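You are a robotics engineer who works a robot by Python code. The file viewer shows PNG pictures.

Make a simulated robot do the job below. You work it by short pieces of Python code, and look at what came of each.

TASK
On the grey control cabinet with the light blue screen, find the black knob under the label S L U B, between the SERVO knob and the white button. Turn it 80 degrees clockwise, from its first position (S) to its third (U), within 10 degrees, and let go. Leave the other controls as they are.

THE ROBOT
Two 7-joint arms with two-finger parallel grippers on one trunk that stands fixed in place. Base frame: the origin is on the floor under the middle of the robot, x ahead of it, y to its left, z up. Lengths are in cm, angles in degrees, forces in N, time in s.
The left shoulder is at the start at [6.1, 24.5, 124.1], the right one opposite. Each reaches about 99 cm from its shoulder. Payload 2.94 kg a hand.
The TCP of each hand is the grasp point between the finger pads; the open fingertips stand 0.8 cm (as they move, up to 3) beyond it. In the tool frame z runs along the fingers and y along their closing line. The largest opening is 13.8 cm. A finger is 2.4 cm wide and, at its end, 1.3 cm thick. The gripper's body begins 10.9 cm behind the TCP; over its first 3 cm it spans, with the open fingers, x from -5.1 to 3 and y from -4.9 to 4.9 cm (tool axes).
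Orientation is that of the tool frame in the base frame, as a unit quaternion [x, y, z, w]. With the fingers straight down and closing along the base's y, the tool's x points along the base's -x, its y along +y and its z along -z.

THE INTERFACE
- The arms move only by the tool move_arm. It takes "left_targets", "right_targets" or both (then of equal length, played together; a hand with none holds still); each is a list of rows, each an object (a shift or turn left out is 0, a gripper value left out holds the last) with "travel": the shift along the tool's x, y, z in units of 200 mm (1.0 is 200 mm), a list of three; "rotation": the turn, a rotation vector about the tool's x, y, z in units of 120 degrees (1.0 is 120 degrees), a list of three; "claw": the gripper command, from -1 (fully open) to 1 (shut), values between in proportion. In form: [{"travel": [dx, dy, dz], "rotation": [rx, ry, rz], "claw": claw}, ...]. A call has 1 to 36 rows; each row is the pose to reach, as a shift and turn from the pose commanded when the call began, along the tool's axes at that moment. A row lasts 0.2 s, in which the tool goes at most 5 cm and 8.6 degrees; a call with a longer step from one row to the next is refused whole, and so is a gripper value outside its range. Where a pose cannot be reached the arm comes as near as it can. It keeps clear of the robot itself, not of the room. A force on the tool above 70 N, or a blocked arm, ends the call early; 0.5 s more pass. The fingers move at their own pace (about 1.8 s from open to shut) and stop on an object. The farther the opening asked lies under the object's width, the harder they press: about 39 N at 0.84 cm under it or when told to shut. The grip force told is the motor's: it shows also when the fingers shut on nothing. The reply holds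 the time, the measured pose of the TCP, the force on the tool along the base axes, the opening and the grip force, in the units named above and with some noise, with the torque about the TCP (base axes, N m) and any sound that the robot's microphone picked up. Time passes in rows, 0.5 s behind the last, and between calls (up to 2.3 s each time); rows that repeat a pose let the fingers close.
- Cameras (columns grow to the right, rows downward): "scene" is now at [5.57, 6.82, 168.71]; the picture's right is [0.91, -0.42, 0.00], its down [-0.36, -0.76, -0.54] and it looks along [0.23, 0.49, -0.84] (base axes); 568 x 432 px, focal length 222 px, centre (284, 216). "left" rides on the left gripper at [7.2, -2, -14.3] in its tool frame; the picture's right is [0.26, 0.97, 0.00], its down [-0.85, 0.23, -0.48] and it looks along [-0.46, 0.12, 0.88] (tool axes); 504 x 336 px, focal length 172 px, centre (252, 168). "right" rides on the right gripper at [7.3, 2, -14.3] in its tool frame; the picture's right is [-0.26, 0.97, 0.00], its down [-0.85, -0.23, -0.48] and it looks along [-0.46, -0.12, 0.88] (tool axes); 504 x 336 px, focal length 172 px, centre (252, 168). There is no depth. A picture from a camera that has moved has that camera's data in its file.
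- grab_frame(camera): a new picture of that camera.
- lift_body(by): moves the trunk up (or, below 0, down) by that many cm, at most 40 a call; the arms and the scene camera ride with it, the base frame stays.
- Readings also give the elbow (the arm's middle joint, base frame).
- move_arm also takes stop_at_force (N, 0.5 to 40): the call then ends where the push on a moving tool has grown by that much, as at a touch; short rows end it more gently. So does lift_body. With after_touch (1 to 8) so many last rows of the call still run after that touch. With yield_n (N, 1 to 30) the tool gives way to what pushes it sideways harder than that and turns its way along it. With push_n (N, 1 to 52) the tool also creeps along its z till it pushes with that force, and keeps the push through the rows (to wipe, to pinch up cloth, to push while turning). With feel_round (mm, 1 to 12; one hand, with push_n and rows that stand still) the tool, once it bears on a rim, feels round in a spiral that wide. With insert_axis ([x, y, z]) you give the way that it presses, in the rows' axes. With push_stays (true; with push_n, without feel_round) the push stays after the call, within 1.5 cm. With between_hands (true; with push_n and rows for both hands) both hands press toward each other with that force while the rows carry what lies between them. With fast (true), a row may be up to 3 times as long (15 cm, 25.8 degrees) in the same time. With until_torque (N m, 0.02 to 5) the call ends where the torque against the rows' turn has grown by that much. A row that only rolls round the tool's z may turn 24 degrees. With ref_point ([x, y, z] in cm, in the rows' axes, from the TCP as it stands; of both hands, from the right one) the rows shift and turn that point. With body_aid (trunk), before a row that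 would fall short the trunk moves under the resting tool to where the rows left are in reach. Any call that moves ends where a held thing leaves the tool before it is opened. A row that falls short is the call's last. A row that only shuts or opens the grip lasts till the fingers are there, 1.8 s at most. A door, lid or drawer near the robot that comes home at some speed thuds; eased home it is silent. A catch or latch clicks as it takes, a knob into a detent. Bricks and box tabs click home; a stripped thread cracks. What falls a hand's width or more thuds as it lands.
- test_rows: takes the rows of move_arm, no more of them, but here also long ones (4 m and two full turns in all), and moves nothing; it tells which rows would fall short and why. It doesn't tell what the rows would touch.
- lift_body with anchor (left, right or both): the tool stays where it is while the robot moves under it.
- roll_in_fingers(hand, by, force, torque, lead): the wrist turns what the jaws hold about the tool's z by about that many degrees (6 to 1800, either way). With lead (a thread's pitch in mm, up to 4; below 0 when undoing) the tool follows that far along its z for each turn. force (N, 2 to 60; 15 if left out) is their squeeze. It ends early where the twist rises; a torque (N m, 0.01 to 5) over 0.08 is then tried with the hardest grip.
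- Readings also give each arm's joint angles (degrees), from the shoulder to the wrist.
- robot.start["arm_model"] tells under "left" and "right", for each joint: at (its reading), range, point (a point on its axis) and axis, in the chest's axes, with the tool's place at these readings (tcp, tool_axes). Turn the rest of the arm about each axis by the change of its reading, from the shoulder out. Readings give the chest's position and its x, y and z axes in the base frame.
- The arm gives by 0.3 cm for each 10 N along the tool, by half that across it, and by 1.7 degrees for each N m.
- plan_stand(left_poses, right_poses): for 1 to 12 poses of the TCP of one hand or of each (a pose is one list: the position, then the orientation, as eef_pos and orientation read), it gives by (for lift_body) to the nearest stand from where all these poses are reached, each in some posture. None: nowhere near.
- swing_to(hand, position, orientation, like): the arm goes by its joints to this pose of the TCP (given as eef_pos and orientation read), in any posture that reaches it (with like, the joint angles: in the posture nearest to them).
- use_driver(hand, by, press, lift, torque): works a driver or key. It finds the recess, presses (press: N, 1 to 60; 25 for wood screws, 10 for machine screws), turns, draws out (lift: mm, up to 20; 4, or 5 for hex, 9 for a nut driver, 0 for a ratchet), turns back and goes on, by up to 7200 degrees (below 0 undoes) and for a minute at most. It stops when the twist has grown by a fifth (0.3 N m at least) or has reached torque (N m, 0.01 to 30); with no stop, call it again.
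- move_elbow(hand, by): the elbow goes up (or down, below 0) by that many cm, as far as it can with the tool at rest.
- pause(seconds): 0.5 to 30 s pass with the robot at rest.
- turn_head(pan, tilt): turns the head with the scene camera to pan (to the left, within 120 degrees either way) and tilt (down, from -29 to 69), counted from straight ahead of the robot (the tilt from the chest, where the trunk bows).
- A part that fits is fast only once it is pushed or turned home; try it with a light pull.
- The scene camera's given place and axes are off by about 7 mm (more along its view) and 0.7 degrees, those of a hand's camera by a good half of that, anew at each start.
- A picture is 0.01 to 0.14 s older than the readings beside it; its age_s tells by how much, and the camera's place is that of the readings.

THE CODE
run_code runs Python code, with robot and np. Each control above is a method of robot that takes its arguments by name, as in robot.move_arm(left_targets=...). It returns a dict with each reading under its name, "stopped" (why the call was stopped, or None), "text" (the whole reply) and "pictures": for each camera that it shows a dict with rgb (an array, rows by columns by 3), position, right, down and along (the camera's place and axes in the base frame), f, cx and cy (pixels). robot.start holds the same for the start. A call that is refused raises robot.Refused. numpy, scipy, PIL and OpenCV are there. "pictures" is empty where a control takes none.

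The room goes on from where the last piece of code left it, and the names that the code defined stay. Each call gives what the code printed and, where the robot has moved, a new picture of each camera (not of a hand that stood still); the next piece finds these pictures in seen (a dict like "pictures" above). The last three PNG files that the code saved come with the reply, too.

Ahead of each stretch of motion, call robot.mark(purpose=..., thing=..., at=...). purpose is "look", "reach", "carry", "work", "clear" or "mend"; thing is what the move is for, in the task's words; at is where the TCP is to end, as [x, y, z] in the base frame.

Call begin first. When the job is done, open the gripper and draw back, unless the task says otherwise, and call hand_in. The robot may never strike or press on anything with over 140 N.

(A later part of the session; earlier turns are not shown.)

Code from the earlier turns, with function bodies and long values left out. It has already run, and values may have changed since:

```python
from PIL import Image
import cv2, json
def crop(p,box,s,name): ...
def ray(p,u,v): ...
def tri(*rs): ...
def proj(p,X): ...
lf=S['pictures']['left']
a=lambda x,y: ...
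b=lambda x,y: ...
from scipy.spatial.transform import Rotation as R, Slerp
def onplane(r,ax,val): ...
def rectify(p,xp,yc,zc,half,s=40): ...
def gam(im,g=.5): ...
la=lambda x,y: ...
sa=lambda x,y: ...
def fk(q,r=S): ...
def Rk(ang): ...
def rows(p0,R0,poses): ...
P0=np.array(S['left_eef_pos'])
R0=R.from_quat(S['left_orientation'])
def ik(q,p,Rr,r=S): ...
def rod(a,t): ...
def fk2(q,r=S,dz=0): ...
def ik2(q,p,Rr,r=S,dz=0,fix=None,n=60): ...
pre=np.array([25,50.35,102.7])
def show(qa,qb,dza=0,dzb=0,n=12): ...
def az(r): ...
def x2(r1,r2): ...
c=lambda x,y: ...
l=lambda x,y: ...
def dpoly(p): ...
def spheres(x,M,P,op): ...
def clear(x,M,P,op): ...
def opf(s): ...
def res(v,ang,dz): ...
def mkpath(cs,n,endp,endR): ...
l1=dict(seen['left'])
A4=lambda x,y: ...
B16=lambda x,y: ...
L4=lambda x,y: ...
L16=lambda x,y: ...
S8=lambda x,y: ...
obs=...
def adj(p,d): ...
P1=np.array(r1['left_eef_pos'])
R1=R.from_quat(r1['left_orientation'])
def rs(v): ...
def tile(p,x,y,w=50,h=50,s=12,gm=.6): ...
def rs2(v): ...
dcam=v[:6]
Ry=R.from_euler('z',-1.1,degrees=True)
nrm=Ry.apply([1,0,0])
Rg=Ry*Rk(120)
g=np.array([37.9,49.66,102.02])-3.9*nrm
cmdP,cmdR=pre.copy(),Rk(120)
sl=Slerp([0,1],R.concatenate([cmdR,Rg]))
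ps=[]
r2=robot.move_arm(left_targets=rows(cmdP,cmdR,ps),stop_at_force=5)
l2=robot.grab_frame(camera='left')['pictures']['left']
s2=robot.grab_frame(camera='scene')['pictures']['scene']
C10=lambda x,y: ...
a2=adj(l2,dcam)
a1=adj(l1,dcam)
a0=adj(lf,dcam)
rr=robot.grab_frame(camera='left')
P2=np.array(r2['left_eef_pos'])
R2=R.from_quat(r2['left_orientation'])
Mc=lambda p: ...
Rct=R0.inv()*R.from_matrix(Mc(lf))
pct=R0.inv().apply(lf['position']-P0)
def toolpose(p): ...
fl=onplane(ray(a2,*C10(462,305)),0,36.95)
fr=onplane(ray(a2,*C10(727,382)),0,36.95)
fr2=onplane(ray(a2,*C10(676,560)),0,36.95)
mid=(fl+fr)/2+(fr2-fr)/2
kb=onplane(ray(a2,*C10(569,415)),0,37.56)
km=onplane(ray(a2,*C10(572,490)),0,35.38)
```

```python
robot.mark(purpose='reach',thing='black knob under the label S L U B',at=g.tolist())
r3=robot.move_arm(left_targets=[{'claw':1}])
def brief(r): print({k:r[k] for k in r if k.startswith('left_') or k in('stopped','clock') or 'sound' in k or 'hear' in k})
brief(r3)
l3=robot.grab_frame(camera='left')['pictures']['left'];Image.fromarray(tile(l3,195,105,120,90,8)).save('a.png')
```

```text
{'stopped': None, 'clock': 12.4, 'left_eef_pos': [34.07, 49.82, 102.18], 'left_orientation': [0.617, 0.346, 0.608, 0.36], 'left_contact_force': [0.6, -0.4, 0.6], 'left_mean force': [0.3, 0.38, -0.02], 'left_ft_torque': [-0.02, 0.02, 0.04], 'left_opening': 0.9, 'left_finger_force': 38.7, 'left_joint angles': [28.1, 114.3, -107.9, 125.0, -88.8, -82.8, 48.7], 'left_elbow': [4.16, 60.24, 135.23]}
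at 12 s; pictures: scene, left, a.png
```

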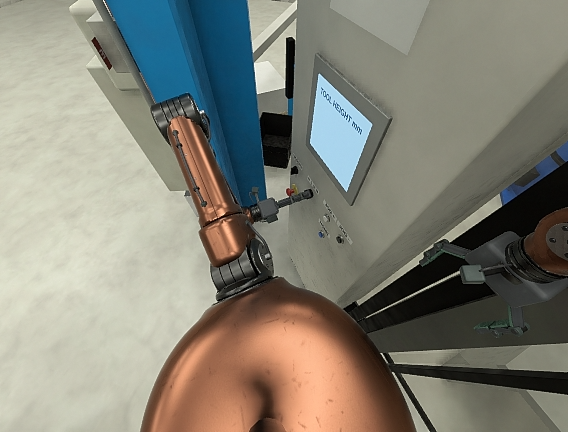

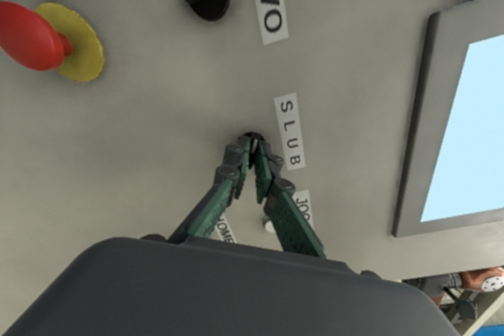

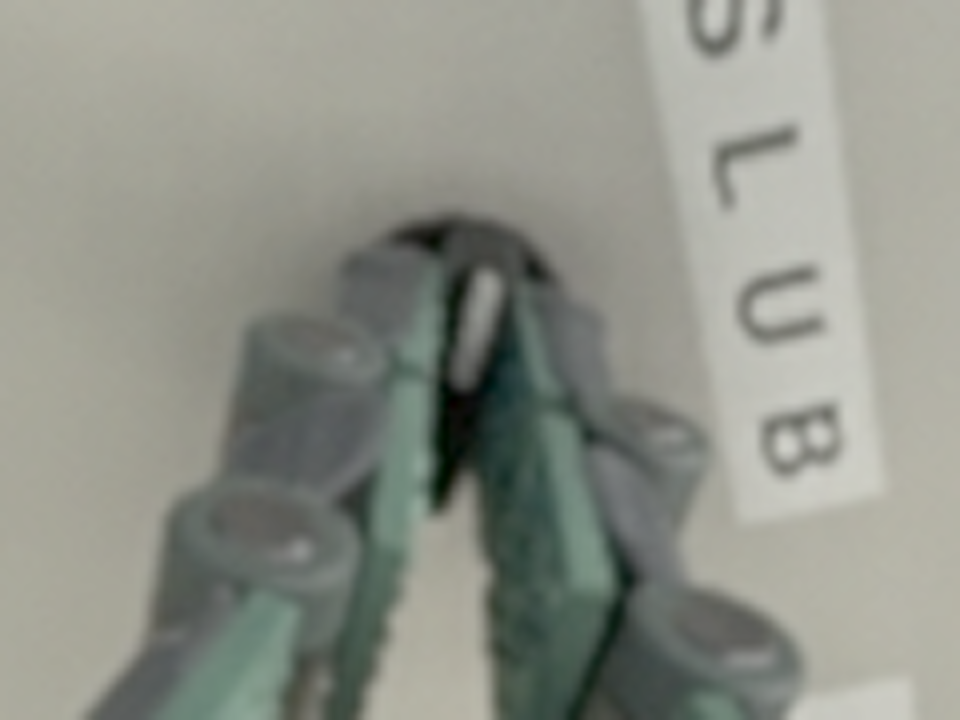

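```python
robot.mark(purpose='work',thing='black knob under the label S L U B',at=g.tolist())
angs=[2,6,12,19,26,33,40,47,54,61,68,74,78,80]
r4=robot.move_arm(left_targets=[{'rotation':[0,0,a_/120]} for a_ in angs],until_torque=1.2);print(r4['text'])
l4=robot.grab_frame(camera='left')['pictures']['left'];Image.fromarray(tile(l4,195,105,120,90,8)).save('a.png')
Image.fromarray(gam(rectify(adj(l4,dcam),35.4,49.8,103,8,50),.7)).save('b.png')
```

```text
clock: 15.7
left_eef_pos: [34.07, 49.84, 102.16]
left_orientation: [0.694, -0.127, 0.699, -0.115]
left_contact_force: [0.8, 4.0, -0.6]
left_ft_torque: [-0.04, -0.42, -0.11]
left_opening: 0.9
left_finger_force: 38.5
left_joint angles: [25.2, 113.8, -105.2, 125.0, -88.3, -83.6, -31.4]
left_elbow: [4.38, 60.66, 134.81]
right_eef_pos: [43.13, 2.44, 119.88]
right_orientation: [0.0, 1.0, 0.001, -0.001]
right_contact_force: [0.0, -0.2, 0.3]
right_ft_torque: [-0.01, 0.0, 0.02]
right_opening: 13.79
right_finger_force: 0.1
right_joint angles: [105.9, 38.7, -64.3, 93.3, -71.2, 101.9, -99.4]
right_elbow: [40.97, -31.36, 137.33]
left joints allow a turn about the tool's z of: [140.0, -200.0]
trunk travel left (down, up): [-40.1, 33.3]
chest position: [2.04, 0.13, 122.88]
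chest axes: [[0.9984, 0.0, -0.0564], [-0.0001, 1.0, -0.0007], [0.0564, 0.0007, 0.9984]]
head pan, tilt: [64.9, 57.0]
heard: click, click
at 16 s; pictures: scene, left, a.png, b.png
```

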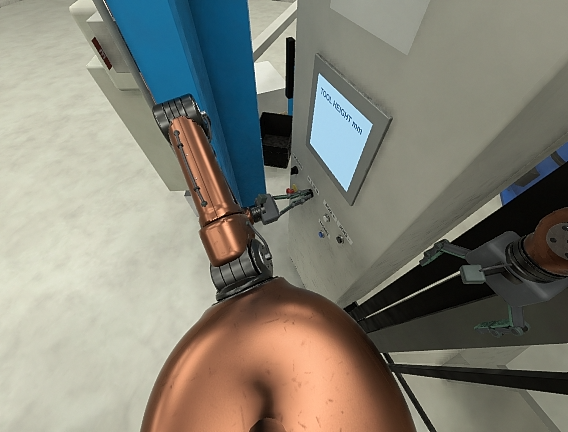

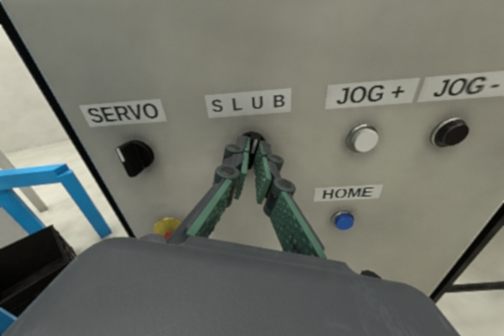

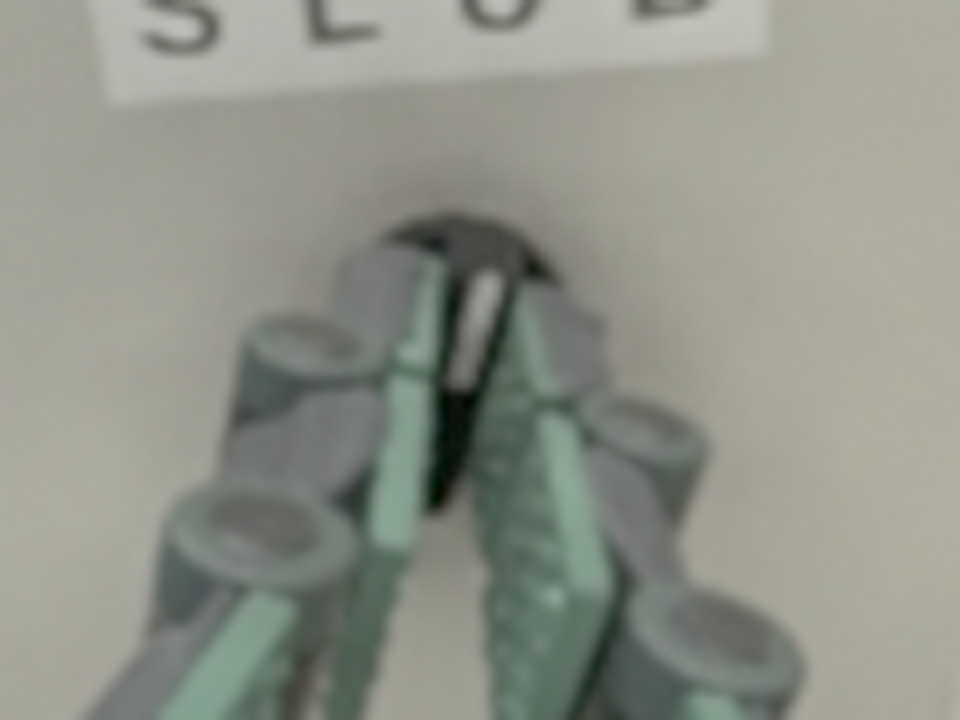

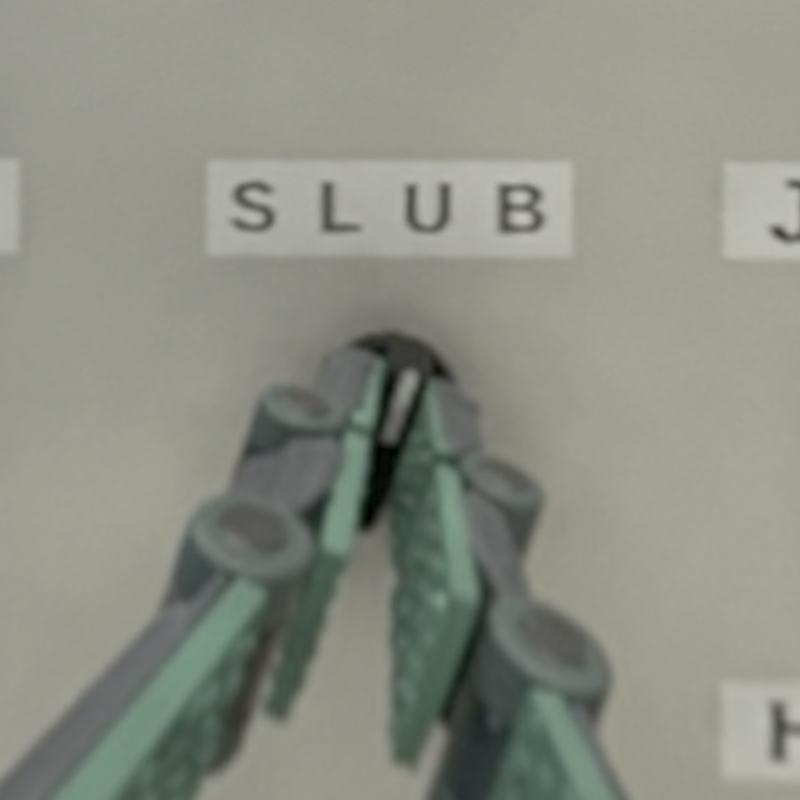

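```python
back=[{'claw':.55}]+[{'travel':[0,0,-d/20],'claw':c_} for d,c_ in zip([.6,1.8,3.4,5.2,7,8.5,9.5,10],np.linspace(.35,-1,8))]
tt=robot.test_rows(left_targets=back)['text'];print(tt)
if 'every row' in tt:
    robot.mark(purpose='clear',thing='black knob under the label S L U B',at=(g-10*nrm).tolist())
    r5=robot.move_arm(left_targets=back);print(r5['text'])
    l5=robot.grab_frame(camera='left')['pictures']['left']
    ims=[rectify(adj(p,dcam),35.4,49.8,102,3,100) for p in(l1,l5)]
    for im in ims:
        gr=im.mean(2);yy,xx=np.mgrid[:600,:600];m=(np.hypot(xx-300,yy-300)<140)&(gr>85)
        n_,lab,st,ce=cv2.connectedComponentsWithStats(m.astype('u1'));k=1+np.argmin(np.linalg.norm(ce[1:]-300,axis=1))
        w,V=np.linalg.eigh(np.cov(np.array([xx[lab==k],-yy[lab==k]])));d=V[:,1]*np.sign(V[1,1]);print('mark angle',np.degrees(np.arctan2(*d)))
    Image.fromarray(np.hstack(ims)).save('a.png')
    Image.fromarray(np.hstack([rectify(adj(p,dcam),37.5,47,100,23,16) for p in(l1,l5)])).save('b.png')
```

```text
every row is in reach
clock: 18.7
left_eef_pos: [23.91, 49.84, 102.22]
left_orientation: [0.698, -0.13, 0.695, -0.116]
left_contact_force: [0.1, 0.1, -0.1]
left_ft_torque: [0.01, 0.03, -0.01]
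left_opening: 13.78
left_finger_force: 0.1
left_joint angles: [15.4, 114.0, -112.8, 124.9, -97.3, -97.8, -31.6]
left_elbow: [3.46, 60.25, 135.38]
right_eef_pos: [43.11, 2.39, 119.89]
right_orientation: [0.0, 1.0, 0.001, -0.001]
right_contact_force: [-0.1, -0.5, -0.8]
right_ft_torque: [0.0, 0.0, -0.01]
right_opening: 13.79
right_finger_force: 0.0
right_joint angles: [105.9, 38.7, -64.2, 93.3, -71.2, 101.9, -99.4]
right_elbow: [40.97, -31.36, 137.33]
left joints allow a turn about the tool's z of: [140.0, -200.0]
trunk travel left (down, up): [-40.1, 33.4]
chest position: [2.02, 0.08, 122.88]
chest axes: [[0.9984, 0.0, -0.0563], [0.0, 1.0, -0.0003], [0.0563, 0.0003, 0.9984]]
head pan, tilt: [64.9, 57.0]
mark angle -60.25917491724291
mark angle 20.728012435001673
at 19 s; pictures: scene, left, a.png, b.png
```

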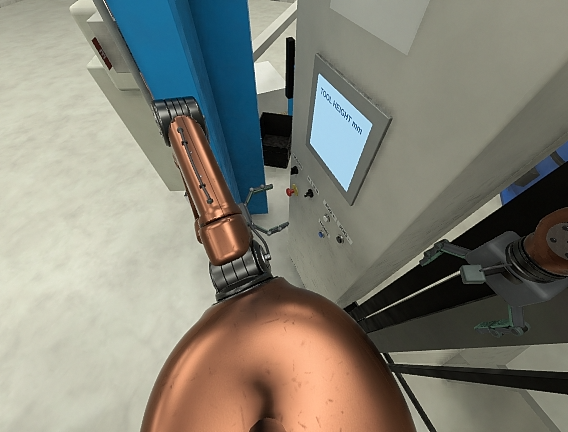

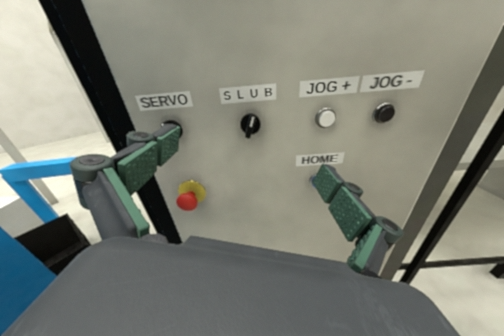

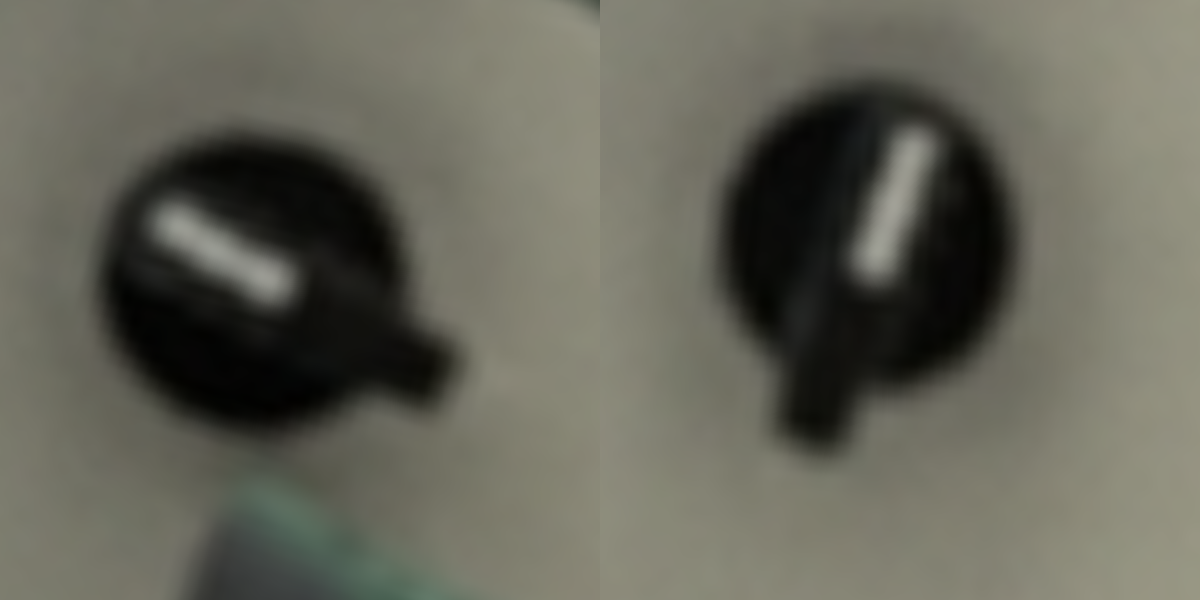

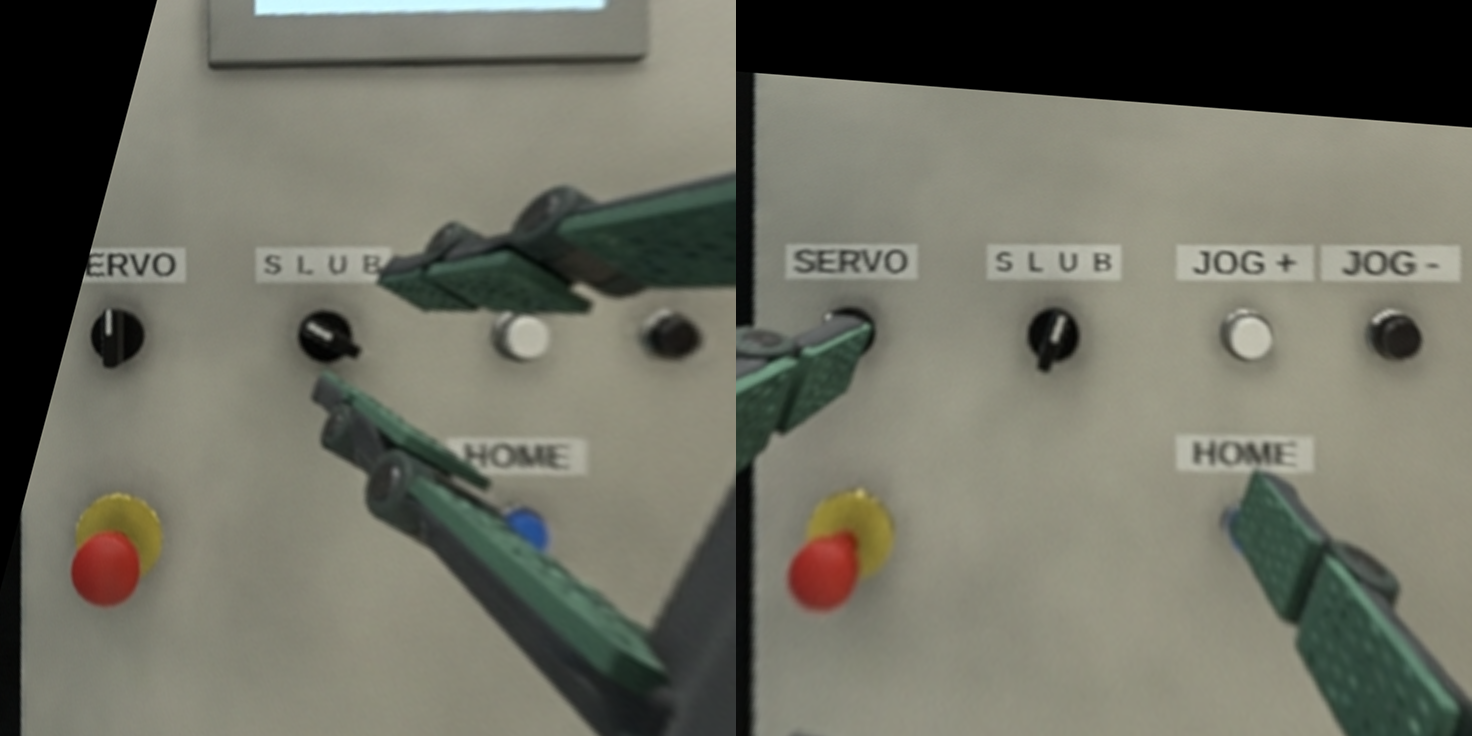

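Request:
hand_in()

```text
Handed in.
```

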